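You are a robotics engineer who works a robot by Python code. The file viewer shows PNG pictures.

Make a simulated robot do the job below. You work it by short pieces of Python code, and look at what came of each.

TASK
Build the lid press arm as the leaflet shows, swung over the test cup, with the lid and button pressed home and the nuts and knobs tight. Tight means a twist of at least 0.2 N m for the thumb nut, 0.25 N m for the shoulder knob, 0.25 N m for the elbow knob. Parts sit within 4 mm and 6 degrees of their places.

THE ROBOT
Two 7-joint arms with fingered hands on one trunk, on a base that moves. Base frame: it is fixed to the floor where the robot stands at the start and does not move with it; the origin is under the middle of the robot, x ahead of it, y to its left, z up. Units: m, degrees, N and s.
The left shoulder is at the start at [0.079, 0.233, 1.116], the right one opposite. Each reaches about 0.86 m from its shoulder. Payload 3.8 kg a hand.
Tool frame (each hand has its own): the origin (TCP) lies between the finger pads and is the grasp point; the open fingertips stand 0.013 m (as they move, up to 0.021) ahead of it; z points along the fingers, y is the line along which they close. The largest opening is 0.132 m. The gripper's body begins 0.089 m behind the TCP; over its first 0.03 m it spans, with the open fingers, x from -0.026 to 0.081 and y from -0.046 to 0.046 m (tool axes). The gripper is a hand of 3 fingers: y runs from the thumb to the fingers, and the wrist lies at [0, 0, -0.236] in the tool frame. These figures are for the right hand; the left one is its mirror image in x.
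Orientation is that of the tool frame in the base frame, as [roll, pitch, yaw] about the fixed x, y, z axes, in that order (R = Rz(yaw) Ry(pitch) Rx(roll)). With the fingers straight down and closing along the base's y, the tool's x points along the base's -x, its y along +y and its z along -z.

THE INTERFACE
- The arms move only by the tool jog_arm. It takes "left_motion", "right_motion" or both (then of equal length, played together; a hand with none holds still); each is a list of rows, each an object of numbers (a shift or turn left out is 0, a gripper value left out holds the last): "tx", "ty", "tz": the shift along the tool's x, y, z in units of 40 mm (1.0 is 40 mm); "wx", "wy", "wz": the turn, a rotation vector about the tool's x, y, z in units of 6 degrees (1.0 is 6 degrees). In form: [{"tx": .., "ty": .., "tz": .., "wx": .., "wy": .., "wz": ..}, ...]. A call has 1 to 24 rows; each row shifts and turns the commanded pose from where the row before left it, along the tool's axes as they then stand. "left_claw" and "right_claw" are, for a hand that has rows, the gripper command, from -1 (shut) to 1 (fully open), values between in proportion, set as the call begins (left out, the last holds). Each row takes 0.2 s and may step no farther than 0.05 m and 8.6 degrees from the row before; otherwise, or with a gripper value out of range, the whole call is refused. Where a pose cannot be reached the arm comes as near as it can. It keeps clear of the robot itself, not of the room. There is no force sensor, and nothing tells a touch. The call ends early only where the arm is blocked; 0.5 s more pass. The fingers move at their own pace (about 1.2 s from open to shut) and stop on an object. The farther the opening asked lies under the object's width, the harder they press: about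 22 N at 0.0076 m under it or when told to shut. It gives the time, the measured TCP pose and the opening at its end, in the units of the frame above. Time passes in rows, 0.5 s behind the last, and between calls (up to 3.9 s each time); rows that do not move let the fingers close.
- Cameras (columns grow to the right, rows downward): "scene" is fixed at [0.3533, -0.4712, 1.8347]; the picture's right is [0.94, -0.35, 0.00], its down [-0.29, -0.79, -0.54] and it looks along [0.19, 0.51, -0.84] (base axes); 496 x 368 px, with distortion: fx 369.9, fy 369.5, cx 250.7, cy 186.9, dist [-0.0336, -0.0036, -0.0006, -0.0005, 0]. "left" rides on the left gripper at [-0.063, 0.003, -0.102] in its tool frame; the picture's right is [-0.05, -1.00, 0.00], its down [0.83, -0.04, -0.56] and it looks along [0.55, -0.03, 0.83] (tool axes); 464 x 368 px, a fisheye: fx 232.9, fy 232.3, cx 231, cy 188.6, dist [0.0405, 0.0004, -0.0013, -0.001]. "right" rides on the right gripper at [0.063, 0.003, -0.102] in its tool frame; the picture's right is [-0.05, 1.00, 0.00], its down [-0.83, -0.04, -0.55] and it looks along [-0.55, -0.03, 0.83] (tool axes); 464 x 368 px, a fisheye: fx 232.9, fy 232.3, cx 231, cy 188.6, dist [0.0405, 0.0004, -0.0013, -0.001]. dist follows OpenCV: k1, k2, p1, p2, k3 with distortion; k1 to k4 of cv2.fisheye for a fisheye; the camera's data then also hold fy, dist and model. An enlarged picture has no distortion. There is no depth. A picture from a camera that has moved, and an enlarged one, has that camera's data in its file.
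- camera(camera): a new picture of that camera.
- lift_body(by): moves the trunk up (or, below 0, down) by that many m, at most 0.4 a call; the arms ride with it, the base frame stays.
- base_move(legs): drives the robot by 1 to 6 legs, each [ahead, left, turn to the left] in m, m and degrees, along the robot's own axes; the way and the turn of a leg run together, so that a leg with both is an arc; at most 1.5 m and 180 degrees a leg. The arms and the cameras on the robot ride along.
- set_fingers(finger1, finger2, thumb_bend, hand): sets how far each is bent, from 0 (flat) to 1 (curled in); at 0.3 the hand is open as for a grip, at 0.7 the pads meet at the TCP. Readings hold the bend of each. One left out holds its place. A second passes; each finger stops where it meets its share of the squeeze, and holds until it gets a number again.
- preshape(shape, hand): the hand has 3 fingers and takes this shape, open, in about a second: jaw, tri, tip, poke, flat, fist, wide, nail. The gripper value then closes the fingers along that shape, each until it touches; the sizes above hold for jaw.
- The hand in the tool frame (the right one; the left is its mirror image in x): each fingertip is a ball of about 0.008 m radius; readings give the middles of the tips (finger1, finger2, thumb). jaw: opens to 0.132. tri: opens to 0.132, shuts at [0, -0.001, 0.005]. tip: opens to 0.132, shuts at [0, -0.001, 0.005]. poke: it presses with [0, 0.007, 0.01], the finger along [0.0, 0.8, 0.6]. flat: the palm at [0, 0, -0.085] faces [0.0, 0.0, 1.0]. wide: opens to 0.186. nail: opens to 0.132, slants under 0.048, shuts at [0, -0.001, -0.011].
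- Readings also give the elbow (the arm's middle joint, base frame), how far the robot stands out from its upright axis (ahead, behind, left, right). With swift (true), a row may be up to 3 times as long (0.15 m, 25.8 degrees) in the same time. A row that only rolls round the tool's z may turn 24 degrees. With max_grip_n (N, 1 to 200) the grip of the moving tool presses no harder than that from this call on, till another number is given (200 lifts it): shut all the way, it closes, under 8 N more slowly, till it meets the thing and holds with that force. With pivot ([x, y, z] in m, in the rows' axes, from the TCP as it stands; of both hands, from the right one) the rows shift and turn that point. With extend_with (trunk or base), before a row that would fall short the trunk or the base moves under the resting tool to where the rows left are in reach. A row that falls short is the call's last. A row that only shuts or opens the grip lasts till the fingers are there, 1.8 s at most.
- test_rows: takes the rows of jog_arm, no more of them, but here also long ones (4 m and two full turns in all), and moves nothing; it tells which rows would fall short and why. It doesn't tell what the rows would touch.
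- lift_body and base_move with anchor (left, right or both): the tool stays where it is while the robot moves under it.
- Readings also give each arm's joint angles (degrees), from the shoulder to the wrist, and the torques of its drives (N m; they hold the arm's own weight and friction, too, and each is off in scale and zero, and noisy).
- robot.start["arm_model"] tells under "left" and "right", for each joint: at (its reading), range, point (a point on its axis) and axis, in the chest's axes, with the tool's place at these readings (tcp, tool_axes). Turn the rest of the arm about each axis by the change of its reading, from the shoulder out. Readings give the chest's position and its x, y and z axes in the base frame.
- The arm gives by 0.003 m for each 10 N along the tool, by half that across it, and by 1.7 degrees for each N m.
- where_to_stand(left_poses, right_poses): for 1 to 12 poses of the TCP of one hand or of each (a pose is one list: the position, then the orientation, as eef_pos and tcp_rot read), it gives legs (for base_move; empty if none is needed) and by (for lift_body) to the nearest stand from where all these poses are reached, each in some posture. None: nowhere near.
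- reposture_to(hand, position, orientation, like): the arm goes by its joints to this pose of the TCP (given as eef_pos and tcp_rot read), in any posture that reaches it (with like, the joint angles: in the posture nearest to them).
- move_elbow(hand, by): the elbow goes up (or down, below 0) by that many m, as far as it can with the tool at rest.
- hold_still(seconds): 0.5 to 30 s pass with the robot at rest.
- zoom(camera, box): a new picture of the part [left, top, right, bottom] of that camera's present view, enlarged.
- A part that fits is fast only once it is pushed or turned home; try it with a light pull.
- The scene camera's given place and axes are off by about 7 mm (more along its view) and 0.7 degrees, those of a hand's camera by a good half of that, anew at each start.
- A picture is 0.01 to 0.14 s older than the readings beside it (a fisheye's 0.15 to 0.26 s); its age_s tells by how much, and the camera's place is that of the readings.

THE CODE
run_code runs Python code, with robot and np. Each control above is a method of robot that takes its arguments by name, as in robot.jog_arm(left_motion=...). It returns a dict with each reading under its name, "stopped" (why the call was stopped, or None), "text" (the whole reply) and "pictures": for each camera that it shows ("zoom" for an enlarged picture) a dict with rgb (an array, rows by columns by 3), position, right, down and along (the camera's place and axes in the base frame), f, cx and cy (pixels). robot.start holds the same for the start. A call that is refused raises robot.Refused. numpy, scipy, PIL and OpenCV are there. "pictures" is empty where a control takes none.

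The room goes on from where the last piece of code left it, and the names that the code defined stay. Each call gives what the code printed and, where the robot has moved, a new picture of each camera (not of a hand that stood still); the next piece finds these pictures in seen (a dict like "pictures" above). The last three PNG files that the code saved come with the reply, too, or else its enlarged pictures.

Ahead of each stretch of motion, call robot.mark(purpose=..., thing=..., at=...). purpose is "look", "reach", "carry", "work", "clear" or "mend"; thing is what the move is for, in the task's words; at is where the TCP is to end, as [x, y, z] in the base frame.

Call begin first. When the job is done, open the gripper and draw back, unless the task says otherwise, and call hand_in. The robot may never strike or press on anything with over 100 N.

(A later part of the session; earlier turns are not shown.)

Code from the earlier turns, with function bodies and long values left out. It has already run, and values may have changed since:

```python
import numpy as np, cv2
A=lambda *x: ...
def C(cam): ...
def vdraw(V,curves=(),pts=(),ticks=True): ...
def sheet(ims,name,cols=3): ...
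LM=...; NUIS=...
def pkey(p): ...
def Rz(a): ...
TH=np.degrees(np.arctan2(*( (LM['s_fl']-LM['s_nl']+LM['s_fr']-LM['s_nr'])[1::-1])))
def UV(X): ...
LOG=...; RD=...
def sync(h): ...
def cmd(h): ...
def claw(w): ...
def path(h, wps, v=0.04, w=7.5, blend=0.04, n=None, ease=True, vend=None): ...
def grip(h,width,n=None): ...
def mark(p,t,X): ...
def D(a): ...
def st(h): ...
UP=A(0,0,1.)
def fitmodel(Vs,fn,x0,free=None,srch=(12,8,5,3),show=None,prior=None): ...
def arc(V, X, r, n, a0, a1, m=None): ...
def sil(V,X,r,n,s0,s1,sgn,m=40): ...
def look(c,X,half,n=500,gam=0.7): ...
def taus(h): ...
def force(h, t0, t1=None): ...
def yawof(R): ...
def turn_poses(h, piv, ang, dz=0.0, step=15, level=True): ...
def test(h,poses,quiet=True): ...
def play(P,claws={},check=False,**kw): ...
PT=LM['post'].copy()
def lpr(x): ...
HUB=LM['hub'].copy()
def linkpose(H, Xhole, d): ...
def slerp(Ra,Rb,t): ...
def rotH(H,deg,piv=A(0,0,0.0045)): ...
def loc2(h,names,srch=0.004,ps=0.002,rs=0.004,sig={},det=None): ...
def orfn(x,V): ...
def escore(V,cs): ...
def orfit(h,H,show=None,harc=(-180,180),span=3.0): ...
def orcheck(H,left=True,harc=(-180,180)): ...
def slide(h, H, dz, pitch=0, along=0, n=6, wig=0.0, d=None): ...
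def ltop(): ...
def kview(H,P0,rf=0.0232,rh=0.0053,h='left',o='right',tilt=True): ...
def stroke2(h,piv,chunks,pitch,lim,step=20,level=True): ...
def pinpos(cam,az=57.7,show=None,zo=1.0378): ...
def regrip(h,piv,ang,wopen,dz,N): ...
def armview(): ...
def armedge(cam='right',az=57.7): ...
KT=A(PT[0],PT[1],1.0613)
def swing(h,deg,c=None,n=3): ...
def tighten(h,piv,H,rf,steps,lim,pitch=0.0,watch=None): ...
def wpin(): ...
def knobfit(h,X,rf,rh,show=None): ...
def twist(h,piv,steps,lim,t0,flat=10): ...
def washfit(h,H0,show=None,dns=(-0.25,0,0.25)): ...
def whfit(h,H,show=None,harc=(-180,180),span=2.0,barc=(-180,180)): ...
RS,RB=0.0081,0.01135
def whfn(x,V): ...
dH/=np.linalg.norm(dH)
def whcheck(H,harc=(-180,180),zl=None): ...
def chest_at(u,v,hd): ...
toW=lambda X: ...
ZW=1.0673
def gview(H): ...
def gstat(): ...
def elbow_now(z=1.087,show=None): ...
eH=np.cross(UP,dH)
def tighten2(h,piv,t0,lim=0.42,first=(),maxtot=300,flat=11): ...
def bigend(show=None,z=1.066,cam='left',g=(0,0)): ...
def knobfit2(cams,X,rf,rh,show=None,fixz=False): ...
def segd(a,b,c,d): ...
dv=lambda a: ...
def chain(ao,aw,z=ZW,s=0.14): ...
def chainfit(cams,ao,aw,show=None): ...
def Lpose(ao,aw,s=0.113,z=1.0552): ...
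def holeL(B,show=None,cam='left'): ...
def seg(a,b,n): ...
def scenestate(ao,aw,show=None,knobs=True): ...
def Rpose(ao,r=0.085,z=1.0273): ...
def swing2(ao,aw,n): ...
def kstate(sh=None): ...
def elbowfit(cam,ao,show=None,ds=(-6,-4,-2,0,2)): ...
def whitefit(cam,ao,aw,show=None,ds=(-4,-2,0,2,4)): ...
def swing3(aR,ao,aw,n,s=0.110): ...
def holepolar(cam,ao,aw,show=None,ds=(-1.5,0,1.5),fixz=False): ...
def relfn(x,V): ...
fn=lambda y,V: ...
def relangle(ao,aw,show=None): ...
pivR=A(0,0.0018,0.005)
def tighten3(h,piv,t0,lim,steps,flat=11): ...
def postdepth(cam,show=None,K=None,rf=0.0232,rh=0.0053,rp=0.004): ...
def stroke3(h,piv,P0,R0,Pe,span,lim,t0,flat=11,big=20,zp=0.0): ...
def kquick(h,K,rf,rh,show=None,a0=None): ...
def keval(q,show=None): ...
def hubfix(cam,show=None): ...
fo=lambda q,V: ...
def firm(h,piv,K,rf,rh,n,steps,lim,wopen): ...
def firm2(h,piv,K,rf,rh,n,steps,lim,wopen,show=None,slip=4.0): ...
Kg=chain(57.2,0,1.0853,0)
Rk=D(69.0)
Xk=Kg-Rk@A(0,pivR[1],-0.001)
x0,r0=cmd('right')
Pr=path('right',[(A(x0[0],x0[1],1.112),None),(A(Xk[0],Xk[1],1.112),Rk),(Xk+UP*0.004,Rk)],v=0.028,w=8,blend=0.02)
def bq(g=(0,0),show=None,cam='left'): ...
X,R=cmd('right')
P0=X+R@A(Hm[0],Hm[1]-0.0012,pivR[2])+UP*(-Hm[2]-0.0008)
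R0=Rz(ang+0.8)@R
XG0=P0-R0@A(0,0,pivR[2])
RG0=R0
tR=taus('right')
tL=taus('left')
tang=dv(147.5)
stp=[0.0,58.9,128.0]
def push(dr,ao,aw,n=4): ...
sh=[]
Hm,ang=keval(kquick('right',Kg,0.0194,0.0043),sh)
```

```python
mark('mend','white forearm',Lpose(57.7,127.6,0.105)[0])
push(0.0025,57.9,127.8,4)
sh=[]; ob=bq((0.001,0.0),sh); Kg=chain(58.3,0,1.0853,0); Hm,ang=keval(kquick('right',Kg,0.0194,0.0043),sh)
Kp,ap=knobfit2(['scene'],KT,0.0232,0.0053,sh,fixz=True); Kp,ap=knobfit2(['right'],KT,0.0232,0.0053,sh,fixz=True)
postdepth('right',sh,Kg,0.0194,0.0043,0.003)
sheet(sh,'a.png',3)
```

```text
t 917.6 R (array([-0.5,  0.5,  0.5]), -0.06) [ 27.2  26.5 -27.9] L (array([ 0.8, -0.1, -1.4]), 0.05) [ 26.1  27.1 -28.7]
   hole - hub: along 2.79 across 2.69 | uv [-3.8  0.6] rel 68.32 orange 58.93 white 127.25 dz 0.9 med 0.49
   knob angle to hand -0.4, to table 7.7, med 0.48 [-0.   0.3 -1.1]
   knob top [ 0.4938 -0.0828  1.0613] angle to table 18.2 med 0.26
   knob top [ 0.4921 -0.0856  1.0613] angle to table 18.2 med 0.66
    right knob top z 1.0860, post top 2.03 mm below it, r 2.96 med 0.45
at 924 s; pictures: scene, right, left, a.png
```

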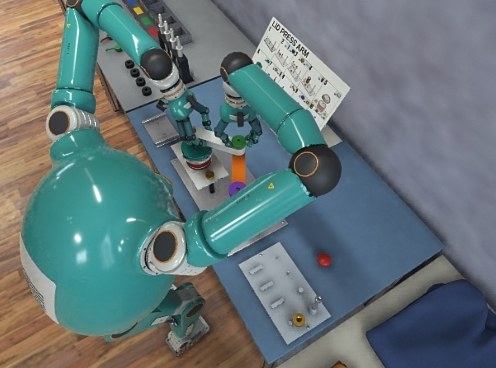

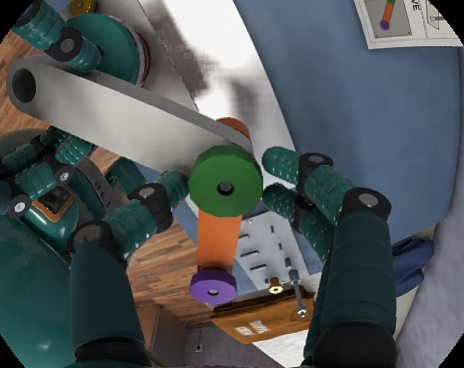

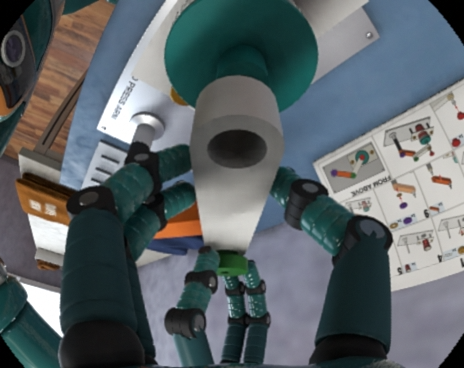

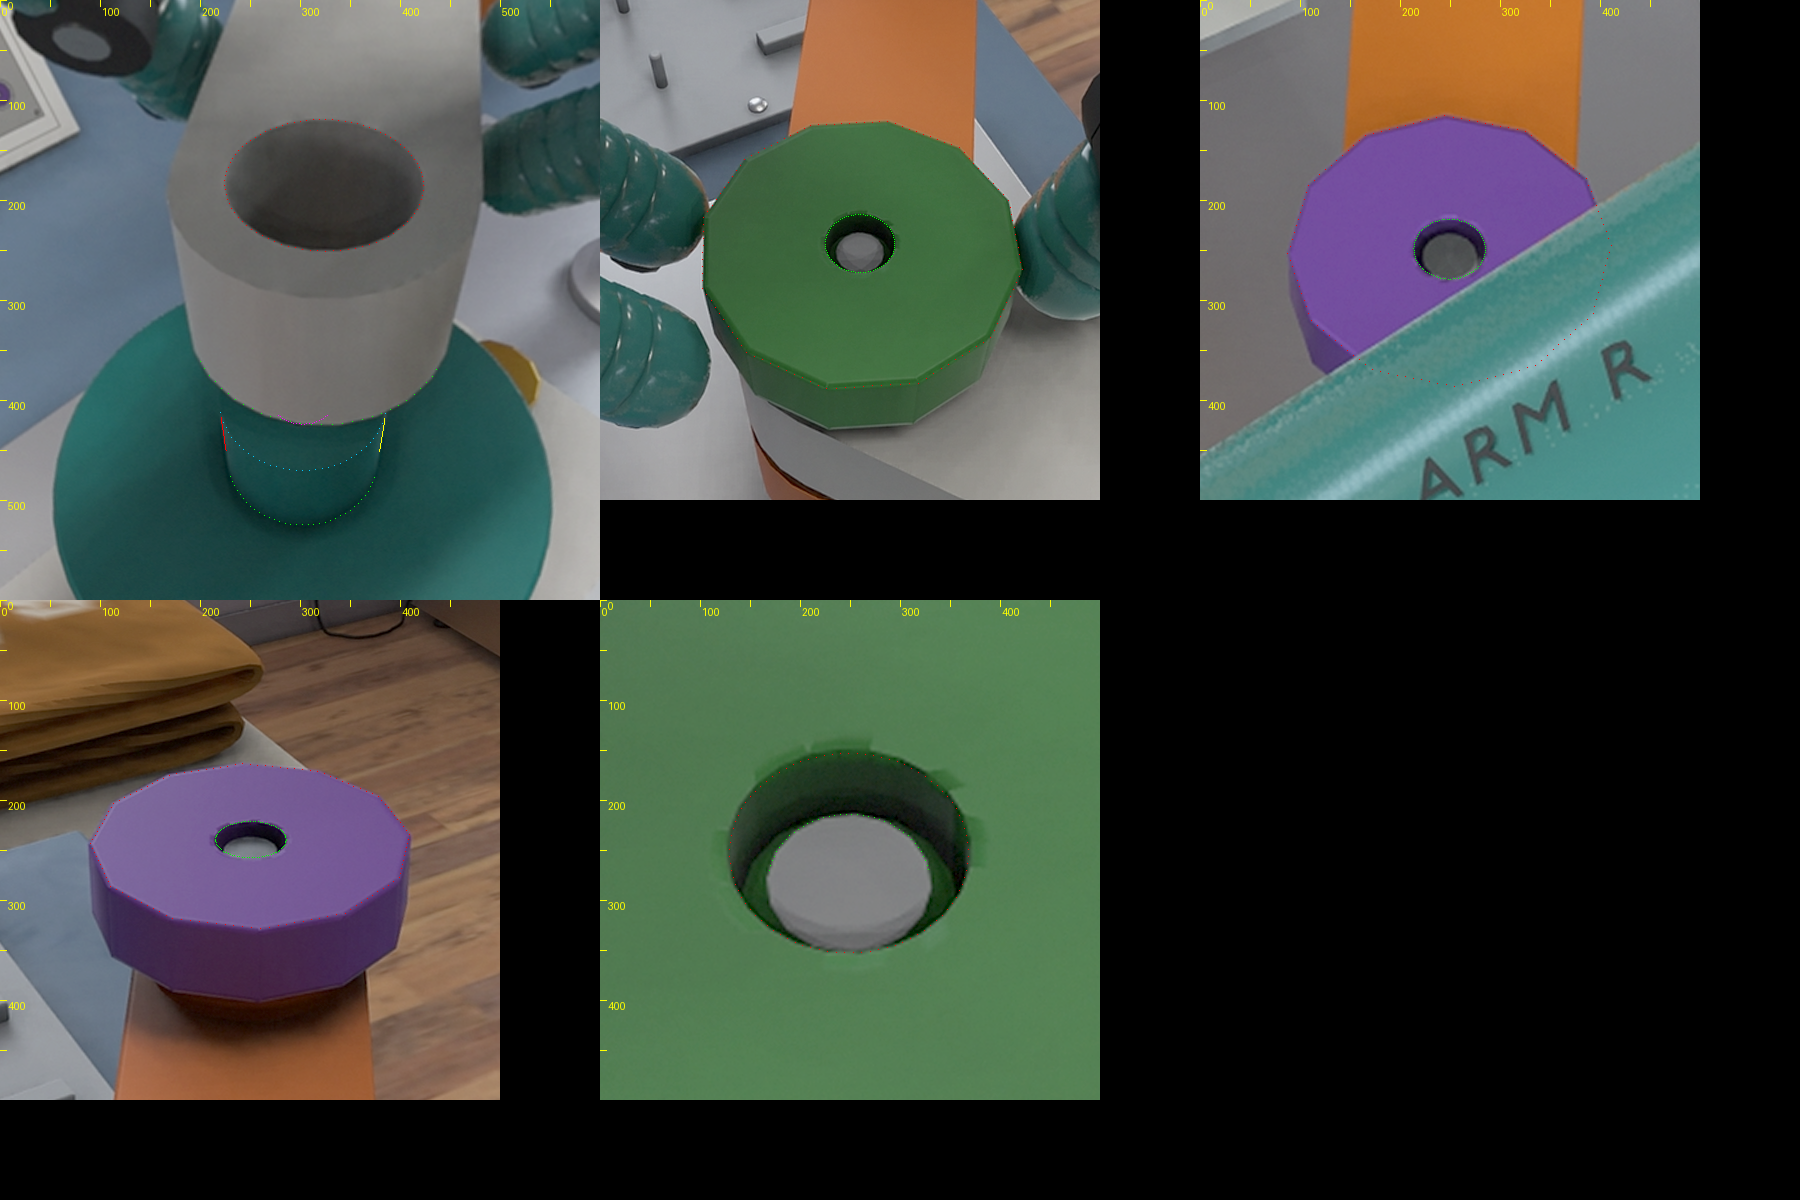

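```python
print(UV(LM['stL']),UV(LM['stR']))
for L in LOG:
    t=L.get('time_s',0)
    if t<300:
        for h in ('left','right'):
            P=A(L[h+'_eef_pos'])
            for k in ('stL','stR'):
                if np.linalg.norm((P-LM[k])[:2])<0.008 and abs(P[2]-LM[k][2])<0.012:
                    print('%.1f'%t,h[0],k,'w %.4f'%L[h+'_width'],'z %.4f'%P[2],'yaw %.0f'%((L[h+'_tcp_rot'][2]-TH)%360),L[h+'_joint angles'][6],L[h+'_joint torques'][6])
```

```text
[0.4856 0.2232 0.9477] [0.4847 0.0711 0.9477]
81.3 l stL w 0.0198 z 0.9579 yaw 358 163.2 -0.01
82.1 l stL w 0.0198 z 0.9543 yaw 358 163.3 -0.03
82.7 l stL w 0.0197 z 0.9514 yaw 358 163.6 -0.01
83.4 l stL w 0.0196 z 0.9484 yaw 358 163.6 -0.05
84.0 l stL w 0.0197 z 0.9480 yaw 358 163.5 -0.07
84.6 l stL w 0.0197 z 0.9483 yaw 350 156.4 -0.09
86.4 l stL w 0.0197 z 0.9481 yaw 238 46.3 -0.09
88.0 l stL w 0.0198 z 0.9469 yaw 133 -57.8 0.01
89.6 l stL w 0.0198 z 0.9468 yaw 28 -163.1 -0.13
90.2 l stL w 0.0235 z 0.9463 yaw 28 -163.1 0.07
93.8 l stL w 0.0367 z 0.9469 yaw 358 164.4 -0.05
95.1 l stL w 0.0188 z 0.9467 yaw 358 164.2 -0.06
96.9 l stL w 0.0191 z 0.9466 yaw 248 55.6 -0.12
98.7 l stL w 0.0190 z 0.9459 yaw 138 -53.0 -0.11
100.2 l stL w 0.0197 z 0.9461 yaw 30 -160.8 -0.13
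101.8 l stL w 0.0405 z 0.9468 yaw 30 -160.8 -0.07
105.1 l stL w 0.0359 z 0.9454 yaw 358 164.1 0.07
106.4 l stL w 0.0203 z 0.9455 yaw 358 163.9 -0.06
108.1 l stL w 0.0200 z 0.9456 yaw 248 55.9 -0.13
109.7 l stL w 0.0194 z 0.9460 yaw 138 -53.1 -0.09
111.2 l stL w 0.0188 z 0.9470 yaw 30 -160.9 -0.13
112.4 l stL w 0.0360 z 0.9471 yaw 30 -160.6 -0.04
115.7 l stL w 0.0362 z 0.9469 yaw 358 164.7 -0.05
117.0 l stL w 0.0185 z 0.9469 yaw 358 164.4 -0.12
118.6 l stL w 0.0174 z 0.9463 yaw 248 55.6 -0.13
120.1 l stL w 0.0181 z 0.9464 yaw 176 -15.6 -0.18
121.5 l stL w 0.0181 z 0.9472 yaw 104 -87.3 -0.08
122.7 l stL w 0.0171 z 0.9466 yaw 30 -161.0 -0.05
123.8 l stL w 0.0352 z 0.9468 yaw 30 -160.9 -0.04
127.2 l stL w 0.0353 z 0.9472 yaw 358 164.5 0.03
128.3 l stL w 0.0175 z 0.9474 yaw 358 164.6 -0.02
129.2 l stL w 0.0170 z 0.9459 yaw 318 124.6 -0.12
130.1 l stL w 0.0171 z 0.9474 yaw 278 85.7 0.0
131.1 l stL w 0.0170 z 0.9462 yaw 238 46.0 -0.03
132.0 l stL w 0.0166 z 0.9476 yaw 198 6.8 -0.17
132.7 l stL w 0.0166 z 0.9466 yaw 158 -32.5 -0.45
133.3 l stL w 0.0167 z 0.9471 yaw 152 -38.6 -0.31
133.6 l stL w 0.0167 z 0.9471 yaw 152 -38.7 -0.27
134.3 l stL w 0.0163 z 0.9459 yaw 147 -43.6 -0.2
135.6 l stL w 0.0344 z 0.9467 yaw 147 -44.2 0.01
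136.2 l stL w 0.0344 z 0.9460 yaw 159 -32.3 -0.04
137.3 l stL w 0.0188 z 0.9468 yaw 159 -32.4 -0.01
137.9 l stL w 0.0188 z 0.9463 yaw 154 -36.7 -0.28
138.6 l stL w 0.0188 z 0.9458 yaw 149 -41.5 -0.14
139.3 l stL w 0.0186 z 0.9458 yaw 144 -46.5 -0.21
139.9 l stL w 0.0186 z 0.9450 yaw 138 -52.4 -0.29
140.5 l stL w 0.0185 z 0.9449 yaw 132 -58.7 -0.3
141.2 l stL w 0.0185 z 0.9449 yaw 126 -64.8 -0.26
141.8 l stL w 0.0186 z 0.9463 yaw 120 -70.4 -0.38
142.4 l stL w 0.0186 z 0.9464 yaw 105 -85.2 -0.45
143.1 l stL w 0.0176 z 0.9458 yaw 91 -100.4 -0.38
143.8 l stL w 0.0171 z 0.9465 yaw 75 -115.5 -0.26
144.6 l stL w 0.0167 z 0.9467 yaw 60 -130.7 -0.47
146.1 l stL w 0.0400 z 0.9474 yaw 60 -130.8 -0.03
165.6 r stR w 0.0191 z 0.9510 yaw 15 -156.2 -0.02
166.8 r stR w 0.0336 z 0.9510 yaw 15 -156.2 0.0
167.7 r stR w 0.0336 z 0.9482 yaw 22 -168.2 -0.04
169.2 r stR w 0.0191 z 0.9480 yaw 21 -167.9 -0.09
169.8 r stR w 0.0191 z 0.9481 yaw 17 -163.4 0.01
171.8 r stR w 0.0187 z 0.9463 yaw 211 -0.7 0.03
173.7 r stR w 0.0190 z 0.9461 yaw 47 160.1 0.0
174.4 r stR w 0.0224 z 0.9466 yaw 47 160.1 0.0
178.0 r stR w 0.0367 z 0.9460 yaw 22 -168.2 -0.08
178.7 r stR w 0.0279 z 0.9463 yaw 22 -168.1 0.07
182.4 r stR w 0.0209 z 0.9472 yaw 47 160.3 0.07
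183.6 r stR w 0.0351 z 0.9479 yaw 47 159.9 0.0
187.0 r stR w 0.0343 z 0.9475 yaw 22 -168.1 0.02
188.4 r stR w 0.0190 z 0.9475 yaw 22 -167.7 -0.02
192.1 r stR w 0.0176 z 0.9473 yaw 46 160.5 0.02
193.2 r stR w 0.0348 z 0.9481 yaw 47 160.1 -0.03
196.7 r stR w 0.0351 z 0.9494 yaw 22 -168.0 0.0
198.1 r stR w 0.0189 z 0.9479 yaw 22 -167.7 -0.01
201.8 r stR w 0.0185 z 0.9473 yaw 46 160.2 0.05
202.9 r stR w 0.0341 z 0.9472 yaw 47 160.0 -0.01
206.5 r stR w 0.0346 z 0.9482 yaw 17 -163.3 -0.01
207.1 r stR w 0.0215 z 0.9482 yaw 17 -163.1 0.01
209.3 r stR w 0.0161 z 0.9467 yaw 217 -5.9 -0.04
210.1 r stR w 0.0160 z 0.9457 yaw 187 24.4 0.13
210.8 r stR w 0.0159 z 0.9452 yaw 162 48.1 0.23
211.5 r stR w 0.0159 z 0.9469 yaw 142 68.1 0.19
212.1 r stR w 0.0138 z 0.9467 yaw 122 88.0 0.06
213.3 r stR w 0.0360 z 0.9470 yaw 122 87.7 -0.07
214.4 r stR w 0.0360 z 0.9463 yaw 182 28.4 -0.03
215.0 r stR w 0.0357 z 0.9458 yaw 182 28.6 -0.01
216.3 r stR w 0.0160 z 0.9474 yaw 182 28.7 -0.03
217.3 r stR w 0.0112 z 0.9473 yaw 167 43.3 0.04
218.6 r stR w 0.0366 z 0.9463 yaw 167 44.0 -0.02
219.4 r stR w 0.0363 z 0.9463 yaw 197 13.9 0.01
245.2 r stR w 0.0364 z 0.9448 yaw 197 14.2 -0.03
246.1 r stR w 0.0255 z 0.9443 yaw 196 14.2 -0.01
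246.7 r stR w 0.0214 z 0.9439 yaw 185 25.9 0.11
247.3 r stR w 0.0205 z 0.9442 yaw 173 37.8 0.11
248.0 r stR w 0.0181 z 0.9455 yaw 161 49.9 0.01
249.5 r stR w 0.0153 z 0.9454 yaw 149 61.3 -0.01
250.2 r stR w 0.0171 z 0.9459 yaw 137 73.0 0.05
251.3 r stR w 0.0363 z 0.9465 yaw 137 73.4 -0.04
252.1 r stR w 0.0363 z 0.9453 yaw 177 34.1 -0.06
252.8 r stR w 0.0362 z 0.9460 yaw 177 34.0 0.05
254.1 r stR w 0.0153 z 0.9459 yaw 177 34.0 0.07
254.8 r stR w 0.0130 z 0.9462 yaw 161 50.4 -0.11
256.0 r stR w 0.0411 z 0.9463 yaw 161 49.7 -0.03
265.0 l stR w 0.0360 z 0.9462 yaw 250 76.3 -0.08
265.5 l stR w 0.0360 z 0.9463 yaw 250 76.5 -0.01
266.9 l stR w 0.0195 z 0.9460 yaw 250 76.4 -0.04
267.6 l stR w 0.0192 z 0.9471 yaw 236 63.2 -0.31
268.2 l stR w 0.0194 z 0.9469 yaw 224 51.9 -0.44
268.9 l stR w 0.0188 z 0.9463 yaw 212 40.3 -0.28
270.0 l stR w 0.0404 z 0.9480 yaw 212 39.9 -0.01
at 924 s; pictures: none, as the robot has not moved
```

```python
def firm3(h,piv,K,rf,rh,n,span,lim,wopen,show=None,slip=5.0,step=7):
    grip(h,0.0,n); t0=taus(h); print(RD['time_s'],RD[h+'_width'],RD[h+'_fingertips'],t0[4:])
    Hm,a0=keval(kquick(h,K,rf,rh),show); tot=0; best=0; tq=0; sg=-1 if h=='left' else 1; idle=-0.05 if h=='left' else 0.0; why='span'
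    while tot<span:
        a=4 if tot==0 else step if tq<0.2 else 4 if tq<0.32 else 2
        play({h:turn_poses(h,piv,a,step=8)}); tot+=a; t=taus(h); F=force(h,t0); tq=sg*(t[6]-idle)
        print('t',RD['time_s'],'turned',tot,'j7',RD[h+'_joint angles'][6],'twist %.2f'%tq,F[0],'w',RD[h+'_width'],(A(RD[h+'_fingertips'])[:,1]*1000).round(1),'| L',force('left',tL)[0],(A(RD['left_fingertips'])[:,1]*1000).round(1))
        Hm,an=keval(kquick(h,K,rf,rh),show)
        if tq>lim: why='tight'; break
        if tq<best-0.15 or np.hypot(*F[0][:2])>10 or abs(an)>slip: why='slip'; break
        best=max(best,tq)
    print(why); play({h:turn_poses(h,piv,-2.5)})
    play({h:[cmd(h)]*4},{h:claw(wopen)})
    return keval(kquick(h,K,rf,rh),show)
mark('work','elbow knob',cmd('right')[0])
sh=[]; Hm,ang=firm3('right',pivR,chain(58,0,1.0853,0),0.0194,0.0043,22,48,0.42,0.05,sh)
ob=bq((0.001,0.0),sh); Kp,ap=knobfit2(['scene'],KT,0.0232,0.0053,sh,fixz=True)
sheet([cv2.resize(s,(400,400)) for s in sh],'a.png',4)
```

```text
924.9 0.0291 [[0.0118, 0.0224, 0.0049], [-0.0125, 0.0216, 0.0048], [0.0004, -0.0231, 0.004]] [-0.24  0.03  0.02]
   knob angle to hand -0.2, to table 8.0, med 0.66 [-1.1 -0.2  0.2]
t 925.6 turned 4 j7 117.2 twist 0.19 [-0.2 -0.2  2.2] w 0.0257 [ 18.9  20.  -20.4] | L [ 1.5  0.1 -1.2] [ 26.1  27.1 -29. ]
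   knob angle to hand 2.1, to table 6.6, med 0.72 [-1.5  2.6  1.9]
t 928.5 turned 11 j7 123.6 twist 0.17 [ 2.1 -1.9  1. ] w 0.0252 [ 18.9  20.4 -19.1] | L [ 0.7  1.6 -0.5] [ 26.1  27.1 -29.6]
   knob angle to hand 1.6, to table 29.3, med 0.55 [-2.   3.7  0.9]
t 931.8 turned 18 j7 130.2 twist 0.24 [ 2.9 -2.5  0.5] w 0.0248 [ 22.   23.1 -18.3] | L [ 1.7  1.1 -2.2] [ 26.1  27.1 -30.1]
   knob angle to hand -1.5, to table 19.3, med 0.92 [ 1.7  2.3 -3.3]
t 936.1 turned 22 j7 134.2 twist 0.21 [ 3.8 -2.4  1.1] w 0.0249 [ 22.   23.1 -18.3] | L [ 1.4  0.8 -2. ] [ 26.1  27.1 -30.1]
   knob angle to hand 5.0, to table 21.5, med 0.69 [ 1.6  0.1 -7. ]
slip
   knob angle to hand 1.2, to table 19.6, med 0.43 [-0.4  4.1 -1.2]
   hole - hub: along -1.07 across 4.06 | uv [-2.6 -3.3] rel 71.17 orange 57.25 white 128.42 dz 1.0 med 0.27
   knob top [ 0.4938 -0.0829  1.0613] angle to table 29.5 med 0.25
at 940 s; pictures: scene, right, a.png
```

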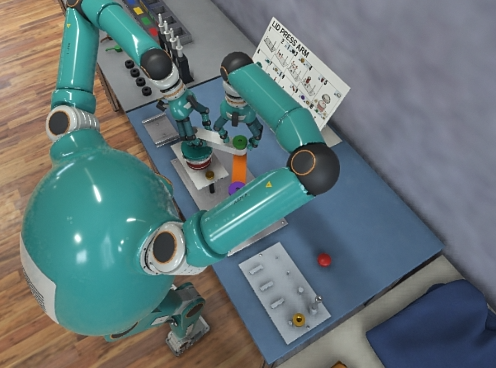

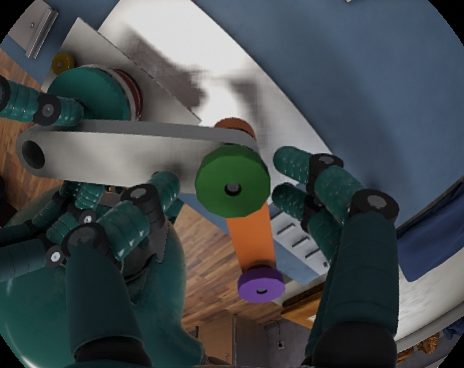

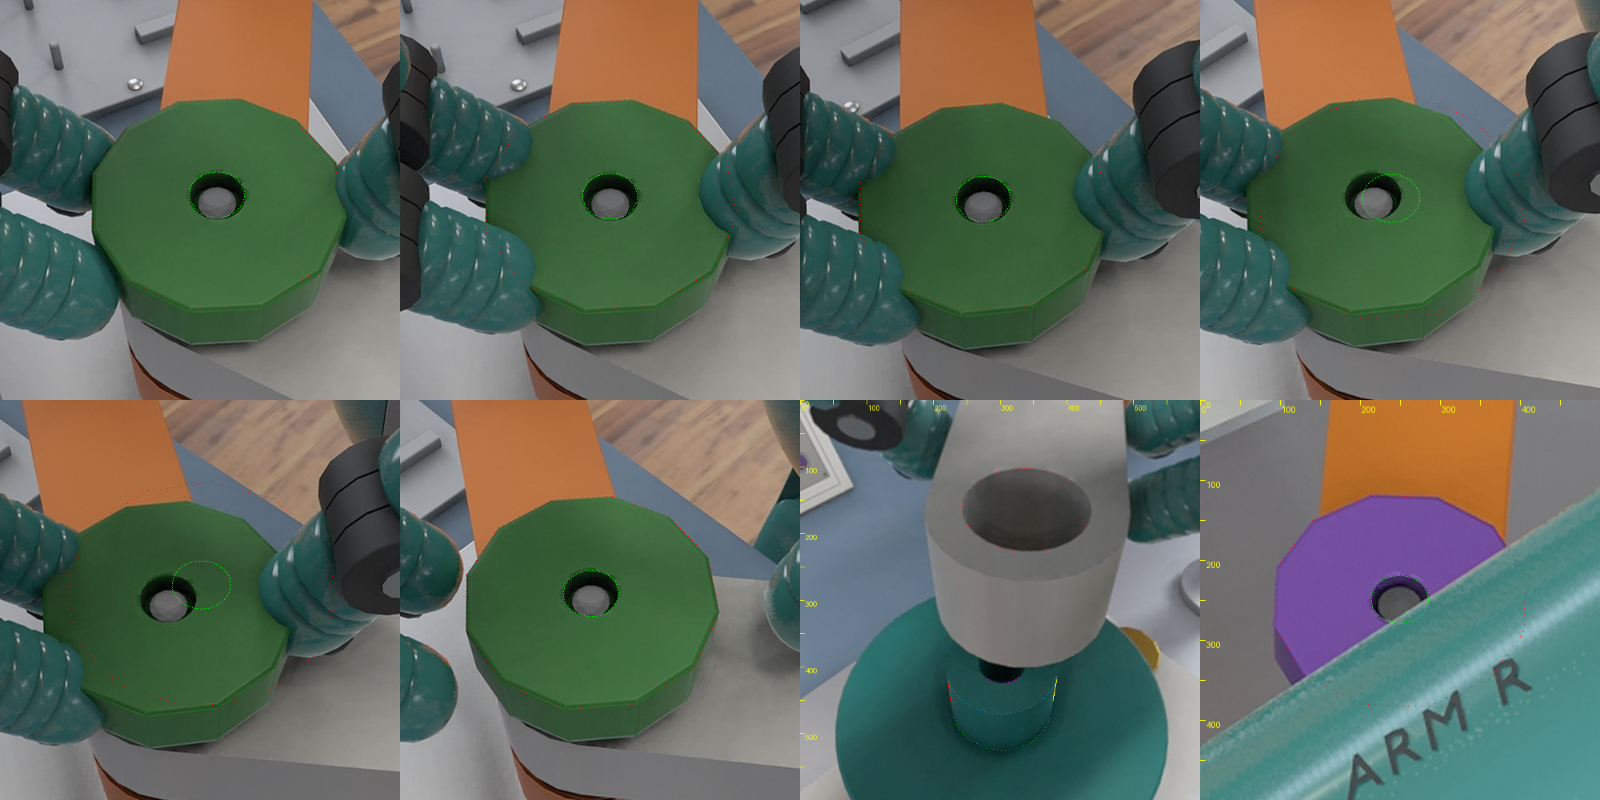

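```python
X,R=cmd('right'); KendW=X+R@A(Hm[0],Hm[1],pivR[2]); print(UV(KendW),yawof(R))
P=turn_poses('right',A(Hm[0],Hm[1],pivR[2]),-151.0,step=22)
P=[(x+(R@(A(Hm[0],Hm[1],0)-A(0,pivR[1],0))*0+r@(A(Hm[0],Hm[1],0)-A(0,pivR[1],0)))*(i+1)/len(P),r) for i,(x,r) in enumerate(P)]
test('right',P); mark('work','elbow knob',P[-1][0])
play({'right':P},{'right':claw(0.052)}); st('right')
sh=[]; Kg=chain(57.25,0,1.0853,0); Hm,ang=keval(kquick('right',Kg,0.0194,0.0043),sh); postdepth('right',sh,Kg,0.0194,0.0043,0.003); ob=bq((-0.001,0.004),sh); Kp,ap=knobfit2(['scene'],KT,0.0232,0.0053,sh,fixz=True); sheet([cv2.resize(s,(450,450)) for s in sh],'a.png',4)
```

```text
[0.568  0.0331 1.0792] 48.6641754965166
right t 942.2 uvz [0.5709 0.0329 1.0837] rpy [ 179.8    0.2 -160.5] | meas-cmd mm [ 2.3  1.5 -0.4] deg [ 0.29 -0.13 -0.15] | w 0.0506
   q [129.7, 57.5, -66.3, 110.8, 118.3, -100.2, -10.5] tau [17.93, 1.5, 3.61, -2.87, -0.04, 0.04, -0.06] elbow [ 0.593 -0.262  1.252] tips [[12.8, 34.0, 4.5], [-12.2, 33.2, 5.2], [0.3, -35.1, 3.6]]
   knob angle to hand -0.1, to table 19.4, med 0.33 [ 0.3  2.8 -1.9]
    right knob top z 1.0857, post top 2.12 mm below it, r 2.96 med 0.46
   hole - hub: along -1.04 across 3.99 | uv [-2.6 -3.2] rel 71.12 orange 57.27 white 128.39 dz 0.8 med 0.47
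   knob top [ 0.4938 -0.0829  1.0613] angle to table 29.5 med 0.30
at 942 s; pictures: scene, right, a.png
```

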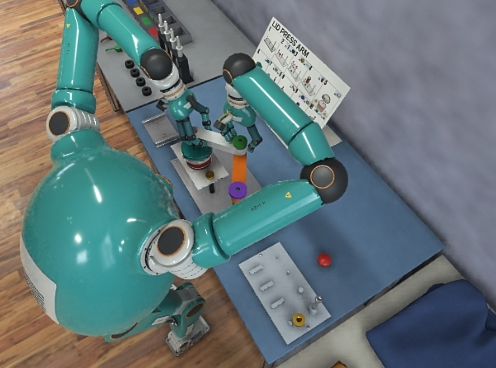

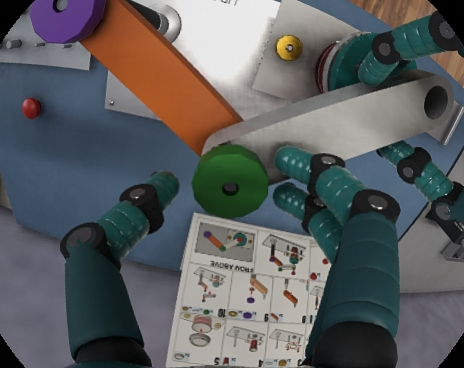

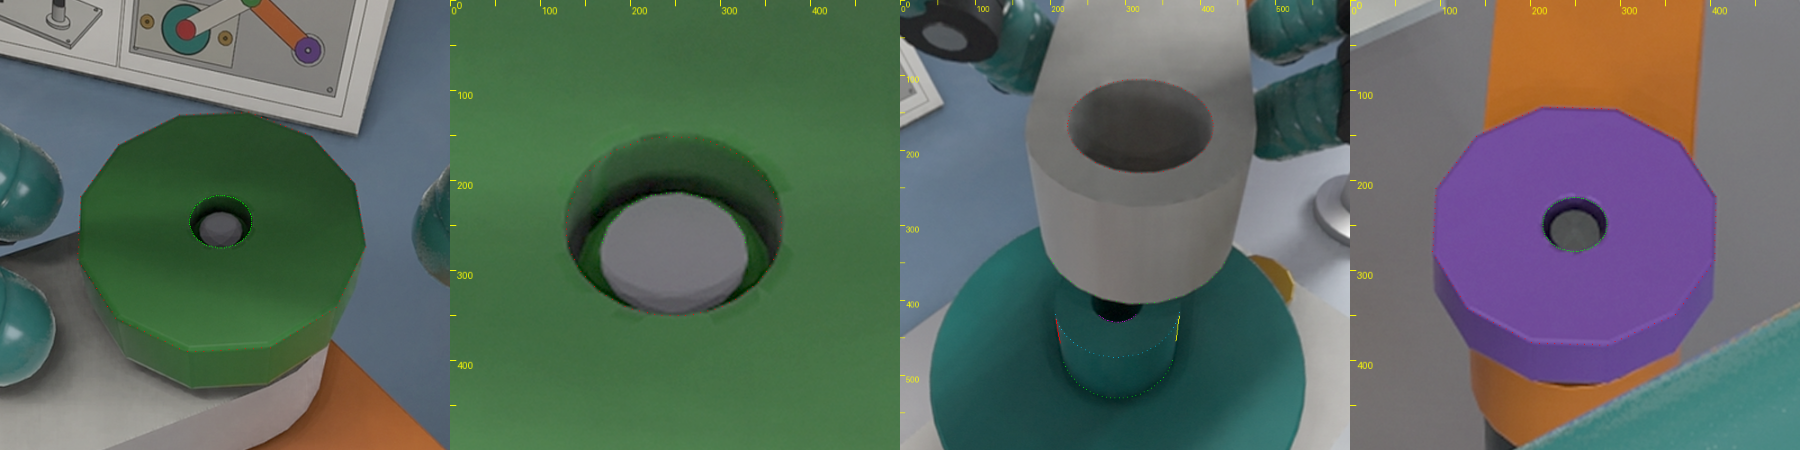

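```python
def stroke4(h,piv,P0,R0,Pe,span,lim,t0,flat=10,steps=((0.26,10),(0.34,6),(9,4))):
    sg=-1 if h=='left' else 1; idle=-0.05 if h=='left' else 0.0; tot=0; hist=[0]
    def ps(a):
        Ri=Rz(-a)@R0; return (P0+(Pe-P0)*min(1,a/150)-Ri@piv,Ri)
    while tot<span-1:
        m=max(hist[-2:]); a=min(span-tot,[s for l,s in steps if m<l][0])
        play({h:[ps(tot+a)]}); tot+=a
        t=taus(h); F=force(h,t0); tq=sg*(t[6]-idle); hist.append(tq)
        print('t',RD['time_s'],'turned',tot,'j7',RD[h+'_joint angles'][6],'twist %.2f'%tq,F[0],'w',RD[h+'_width'],(A(RD[h+'_fingertips'])[:,1]*1000).round(1),'| L',force('left',tL)[0],(A(RD['left_fingertips'])[:,1]*1000).round(1))
        if tq>lim: return 'tight',tot
        if np.hypot(*F[0][:2])>flat: return 'side load',tot
        if tq<max(hist)-0.2: return 'skid',tot
    return 'open',tot
X,R=cmd('right'); P0=X+R@A(Hm[0],Hm[1],pivR[2])+UP*(-Hm[2]-0.0021)+tang*0.0012; R0=Rz(0.5)@R
Pe=A(KendW[0],KendW[1],P0[2])+tang*0.0012
play({'right':[(P0-R0@pivR,R0)]},{'right':claw(0.045)}); tR=taus('right'); grip('right',0.0,18); print(RD['right_width'],RD['right_fingertips'],force('right',tR))
res=stroke4('right',pivR,P0,R0,Pe,160,0.40,tR); print(res)
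q=kquick('right',Kg,0.0194,0.0043)
play({'right':turn_poses('right',pivR,-2.5)}); play({'right':[cmd('right')]*4},{'right':claw(0.05)})
sh=[]; keval(q,sh); Hm,ang=keval(kquick('right',Kg,0.0194,0.0043),sh); postdepth('right',sh,Kg,0.0194,0.0043,0.003); ob=bq((0.0,0.0),sh); Kp,ap=knobfit2(['scene'],KT,0.0232,0.0053,sh,fixz=True); sheet([cv2.resize(s,(450,450)) for s in sh],'a.png',4)
```

```text
0.0324 [[0.0122, 0.0218, 0.004], [-0.0118, 0.0231, 0.0052], [0.0, -0.0246, 0.0038]] (array([-0.1,  0.1, -1.4]), 0.05)
t 944.6 turned 10 j7 -1.4 twist 0.13 [-0.3 -2.1  1.4] w 0.0283 [ 18.3  20.1 -21.5] | L [1.  2.1 0.1] [ 26.1  27.1 -30.4]
t 945.5 turned 20 j7 7.7 twist 0.21 [ 0.7 -1.8  1. ] w 0.0267 [ 18.3  19.6 -21.5] | L [1.2 2.3 0.2] [ 26.1  27.1 -30.2]
t 946.4 turned 30 j7 17.0 twist 0.22 [ 0.1 -1.8  2.2] w 0.0269 [ 18.3  19.6 -21.4] | L [ 1.5  2.3 -0.1] [ 26.1  27.1 -30.2]
t 947.1 turned 40 j7 26.5 twist 0.29 [-0.5 -1.2 -0.5] w 0.0259 [ 17.1  19.8 -21.9] | L [2.7 2.3 0.2] [ 26.1  27.1 -30.3]
t 947.9 turned 46 j7 32.2 twist 0.28 [ 0.3 -1.4  1. ] w 0.0257 [ 18.4  20.5 -21.1] | L [ 2.2  2.7 -0.4] [ 26.1  27.1 -30.3]
t 948.5 turned 52 j7 38.0 twist 0.26 [-0.4 -0.1 -0.8] w 0.0257 [ 17.9  19.8 -20.5] | L [ 2.6  1.5 -0.4] [ 26.1  27.1 -30.3]
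t 949.3 turned 58 j7 43.5 twist 0.41 [-0.3 -0.5  0.4] w 0.0257 [ 18.6  20.2 -21.2] | L [ 2.9  2.9 -0. ] [ 26.1  27.1 -31.5]
('tight', 58)
   knob angle to hand 2.6, to table 25.5, med 0.52 [-1.6  2.3  0.5]
   knob angle to hand 6.1, to table 0.8, med 0.49 [-0.6  2.  -1.1]
    right knob top z 1.0865, post top 2.09 mm below it, r 2.97 med 0.41
   hole - hub: along -0.18 across 3.75 | uv [-2.9 -2.4] rel 70.52 orange 57.64 white 128.16 dz 0.9 med 0.50
   knob top [ 0.4938 -0.0829  1.0613] angle to table 5.6 med 0.27
at 952 s; pictures: scene, right, a.png
```

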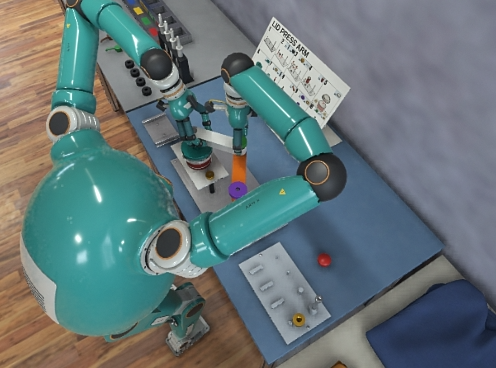

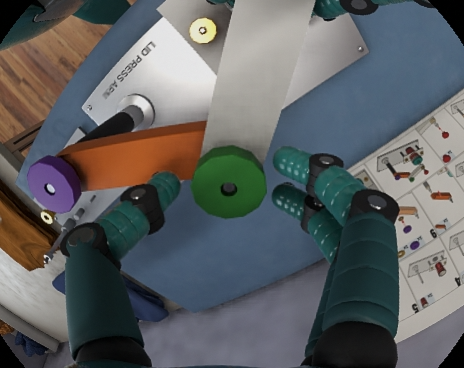

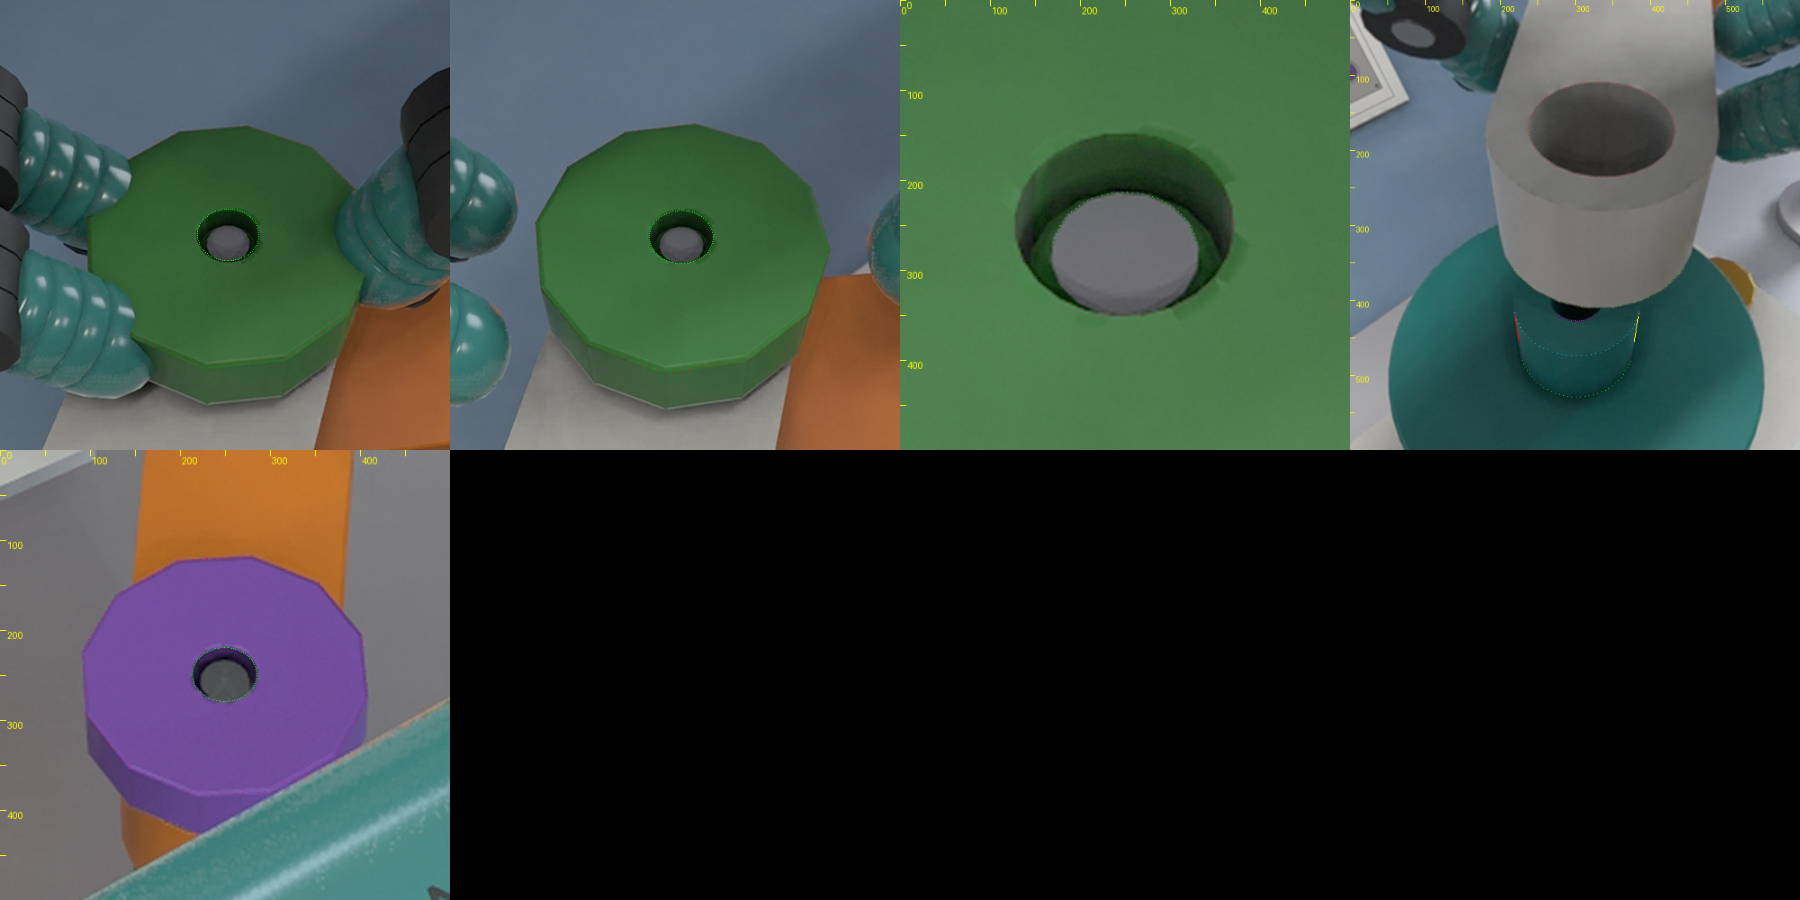

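```python
X,R=cmd('right'); Kg=chain(57.64,0,1.0853,0)
P0=X+R@A(Hm[0],Hm[1],pivR[2]); R0=Rz(ang-30+1.0)@R; dzz=-Hm[2]-0.0048
play({'right':[(P0+UP*dzz*max(0,2*t-1)-Rz((ang-29)*t)@R@pivR,Rz((ang-29)*t)@R) for t in (0.35,0.7,0.9,1)]})
sh=[]; Hm,ang=keval(kquick('right',Kg,0.0194,0.0043),sh); st('right'); sheet(sh,'a.png',3)
```

```text
knob angle to hand -1.4, to table 0.5, med 0.41 [ 0.1  1.8 -4.9]
right t 953.4 uvz [0.5679 0.0345 1.0806] rpy [179.8   0.  121.9] | meas-cmd mm [2.3 1.4 0.3] deg [ 0.12 -0.2   0.11] | w 0.0496
   q [138.4, 59.4, -77.9, 111.5, 122.1, -93.1, 63.9] tau [16.29, 1.49, 2.97, -3.54, -0.12, 0.09, -0.08] elbow [ 0.573 -0.263  1.285] tips [[12.4, 33.1, 4.7], [-11.1, 32.6, 5.6], [-0.1, -33.6, 4.2]]
at 953 s; pictures: scene, right, a.png
```

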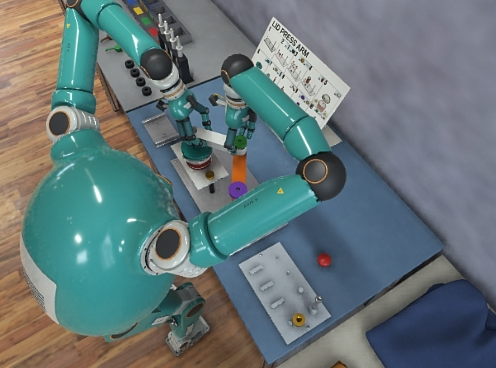

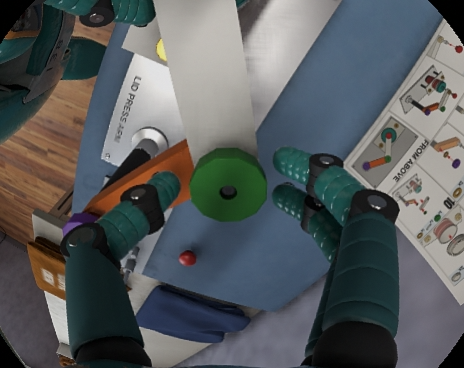

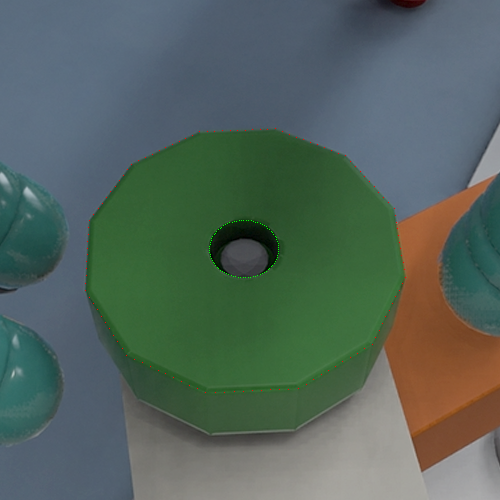

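```python
mark('work','elbow knob',cmd('right')[0])
play({'left':[cmd('left')]},{'left':claw(0.068)}); tR=taus('right'); tL=taus('left')
grip('right',0.0,20); print(RD['time_s'],RD['right_width'],RD['right_fingertips'],force('right',tR))
tot=0; best=0
for a in (4,3,3,2.5):
    play({'right':turn_poses('right',pivR,a,step=8)}); tot+=a; t=taus('right'); F=force('right',tR); tq=t[6]
    print('t',RD['time_s'],'turned',tot,'j7',RD['right_joint angles'][6],'twist %.2f'%tq,F[0],'w',RD['right_width'],(A(RD['right_fingertips'])[:,1]*1000).round(1),'| L',force('left',tL)[0])
    if tq>0.40 or tq<best-0.15 or np.hypot(*F[0][:2])>10: break
    best=max(best,tq)
q=kquick('right',Kg,0.0194,0.0043); pL=C('left')
play({'right':[cmd('right')]*5},{'right':claw(0.05)})
sh=[]; keval(q,sh); Hm,ang=keval(kquick('right',Kg,0.0194,0.0043),sh); sh.append(cv2.resize(pL['rgb'][60:260,130:330],(450,450),interpolation=cv2.INTER_CUBIC)); sh.append(cv2.resize(C('left')['rgb'][60:260,130:330],(450,450),interpolation=cv2.INTER_CUBIC))
Kp,ap=knobfit2(['scene'],KT,0.0232,0.0053,sh,fixz=True); sheet([cv2.resize(s,(450,450)) for s in sh],'a.png',4)
```

```text
955.6 0.0315 [[0.0127, 0.023, 0.0048], [-0.012, 0.0228, 0.0049], [0.0008, -0.0246, 0.0036]] (array([-0.5, -0.6, -0.4]), 0.04)
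t 956.1 turned 4 j7 67.0 twist 0.19 [-0.1 -0.6  1.2] w 0.0313 [ 23.   22.8 -24.6] | L [ 0.6 -0.9 -0.9]
t 956.6 turned 7 j7 69.3 twist 0.27 [ 0.4  0.3 -0.6] w 0.0312 [ 23.   24.  -24.6] | L [ 0.7 -0.4 -0.1]
t 957.0 turned 10 j7 72.0 twist 0.36 [-0.3  0.4 -0.7] w 0.0311 [ 23.   24.  -24.6] | L [ 0.5 -0.2 -0.2]
t 957.4 turned 12.5 j7 74.6 twist 0.29 [-2.2  2.5 -2.2] w 0.0311 [ 21.4  24.  -24.6] | L [0.2 0.1 0.3]
   knob angle to hand 8.6, to table 28.9, med 0.44 [-1.1  2.1 -5.1]
   knob angle to hand 11.3, to table 0.7, med 0.45 [-0.2  1.6 -5. ]
   knob top [ 0.4938 -0.0829  1.0613] angle to table 5.5 med 0.26
at 959 s; pictures: scene, right, left, a.png
```

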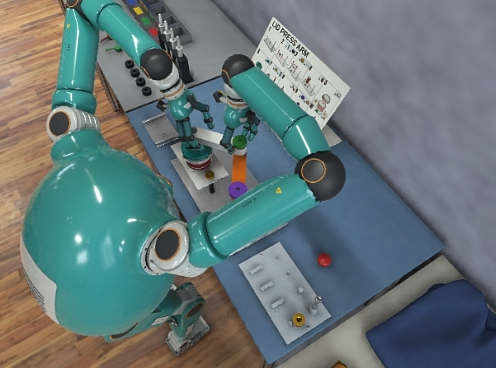

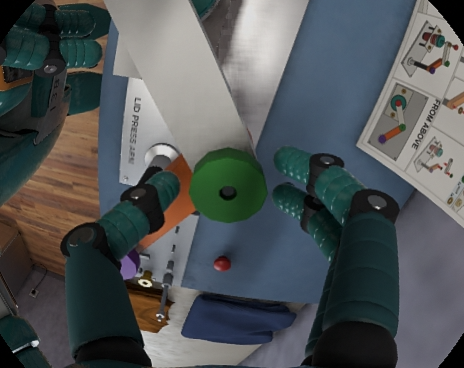

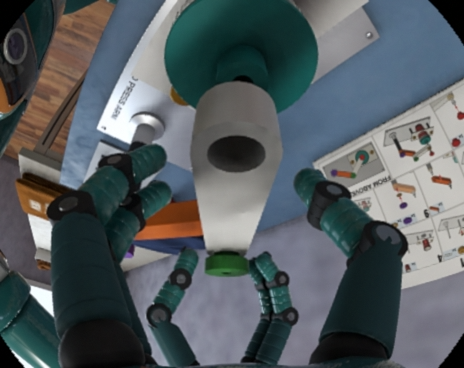

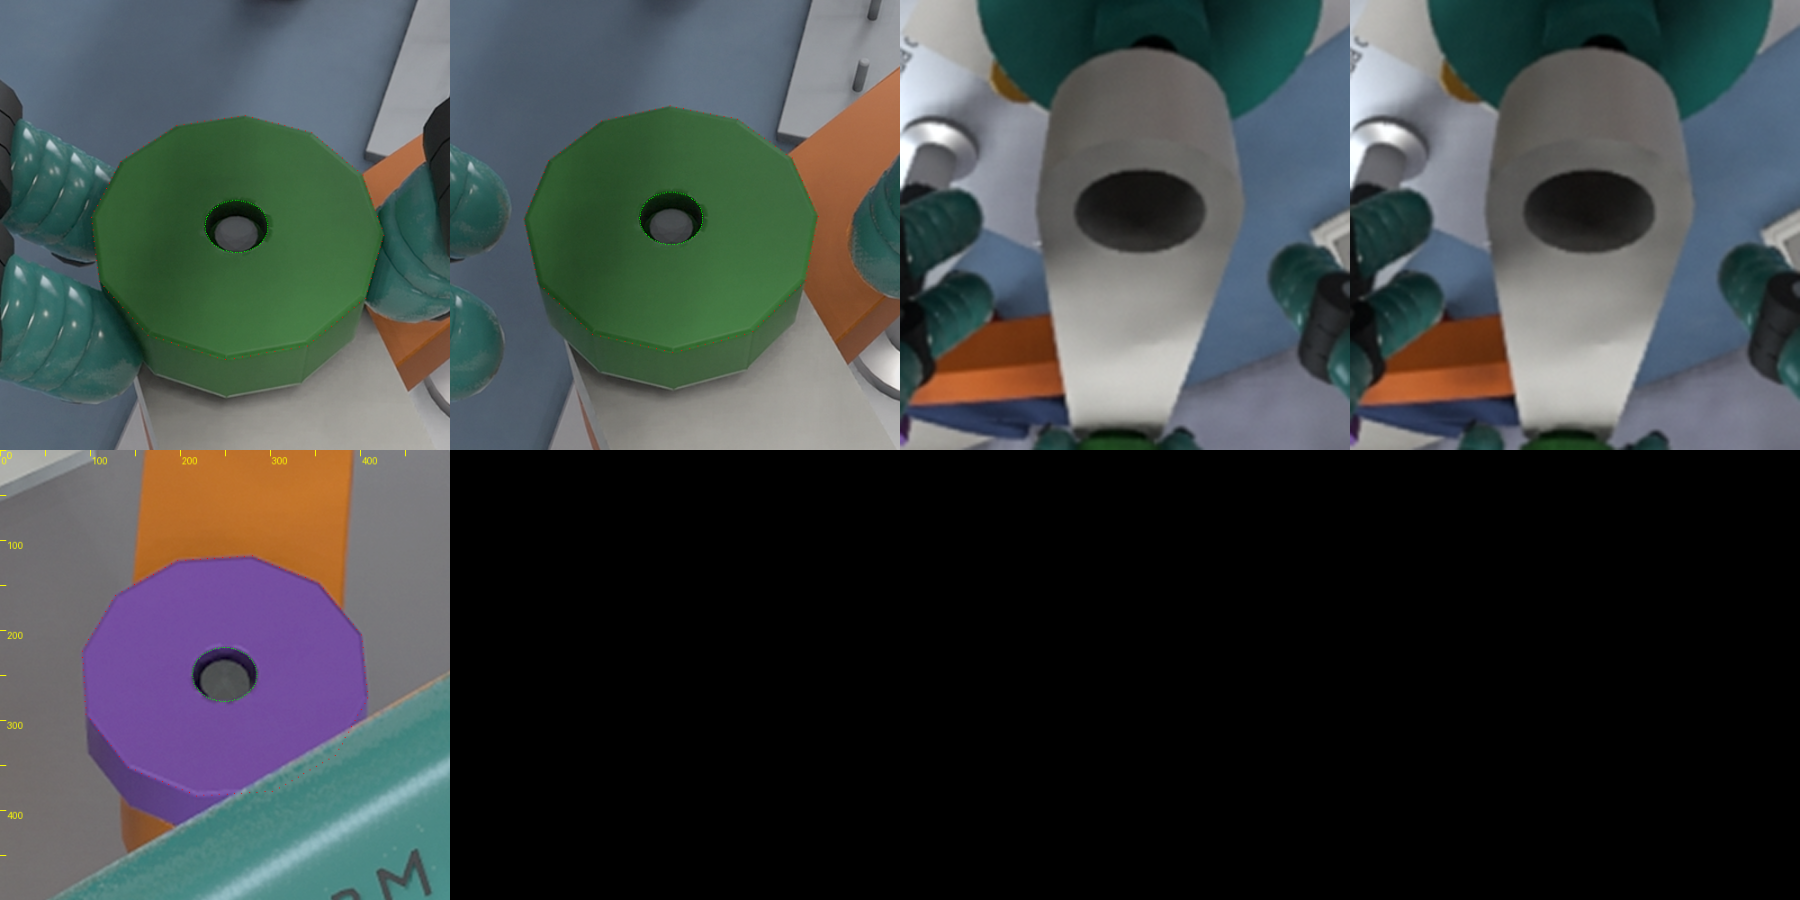

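```python
X,R=cmd('right'); P0=X+R@A(Hm[0],Hm[1],pivR[2]); da=ang-60; dzz=-Hm[2]-0.0018; pv=A(0,0.0012,0.005)
mark('mend','white forearm swung over the test cup',Lpose(57.7,126.6,0.105)[0])
play({'right':[(P0+UP*dzz*min(1,3*t)-Rz(da*t*t)@R@pv,Rz(da*t*t)@R) for t in (0.33,0.6,0.8,0.95,1)]})
sh=[]; Hm,ang=keval(kquick('right',Kg,0.0194,0.0043),sh); ob=bq((0,0.0037),sh)
X,R=cmd('right'); XG0=X+R@A(Hm[0],Hm[1]-0.001,0); RG0=R; stp=[0.0,57.9,127.8]
play({'right':[(XG0,RG0)],'left':[cmd('left')]},{'right':claw(0.0365),'left':claw(0.0365)},max_grip_n=40); tR=taus('right'); tL=taus('left')
push(0.0025,57.8,126.3,2)
ob=bq((0,0.003),sh); Hm,ang=keval(kquick('right',Kg,0.0194,0.0043),sh)
sheet([cv2.resize(s,(450,450)) for s in sh],'a.png',4)
```

```text
knob angle to hand 0.1, to table 0.4, med 0.45 [ 0.5  1.5 -2.6]
   hole - hub: along -0.23 across 3.67 | uv [-2.8 -2.4] rel 70.51 orange 57.62 white 128.13 dz 0.9 med 0.48
t 962.9 R (array([1.3, 0.1, 0.2]), -0.02) [ 27.5  27.8 -27.2] L (array([-0.7, -1.4, -1.8]), 0.02) [ 27.   26.6 -28. ]
   hole - hub: along -1.68 across 3.25 | uv [-1.6 -3.3] rel 71.20 orange 56.98 white 128.19 dz 0.4 med 0.27
   knob angle to hand -1.0, to table 29.5, med 0.53 [-0.4  4.4 -2.2]
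at 967 s; pictures: scene, right, left, a.png
```

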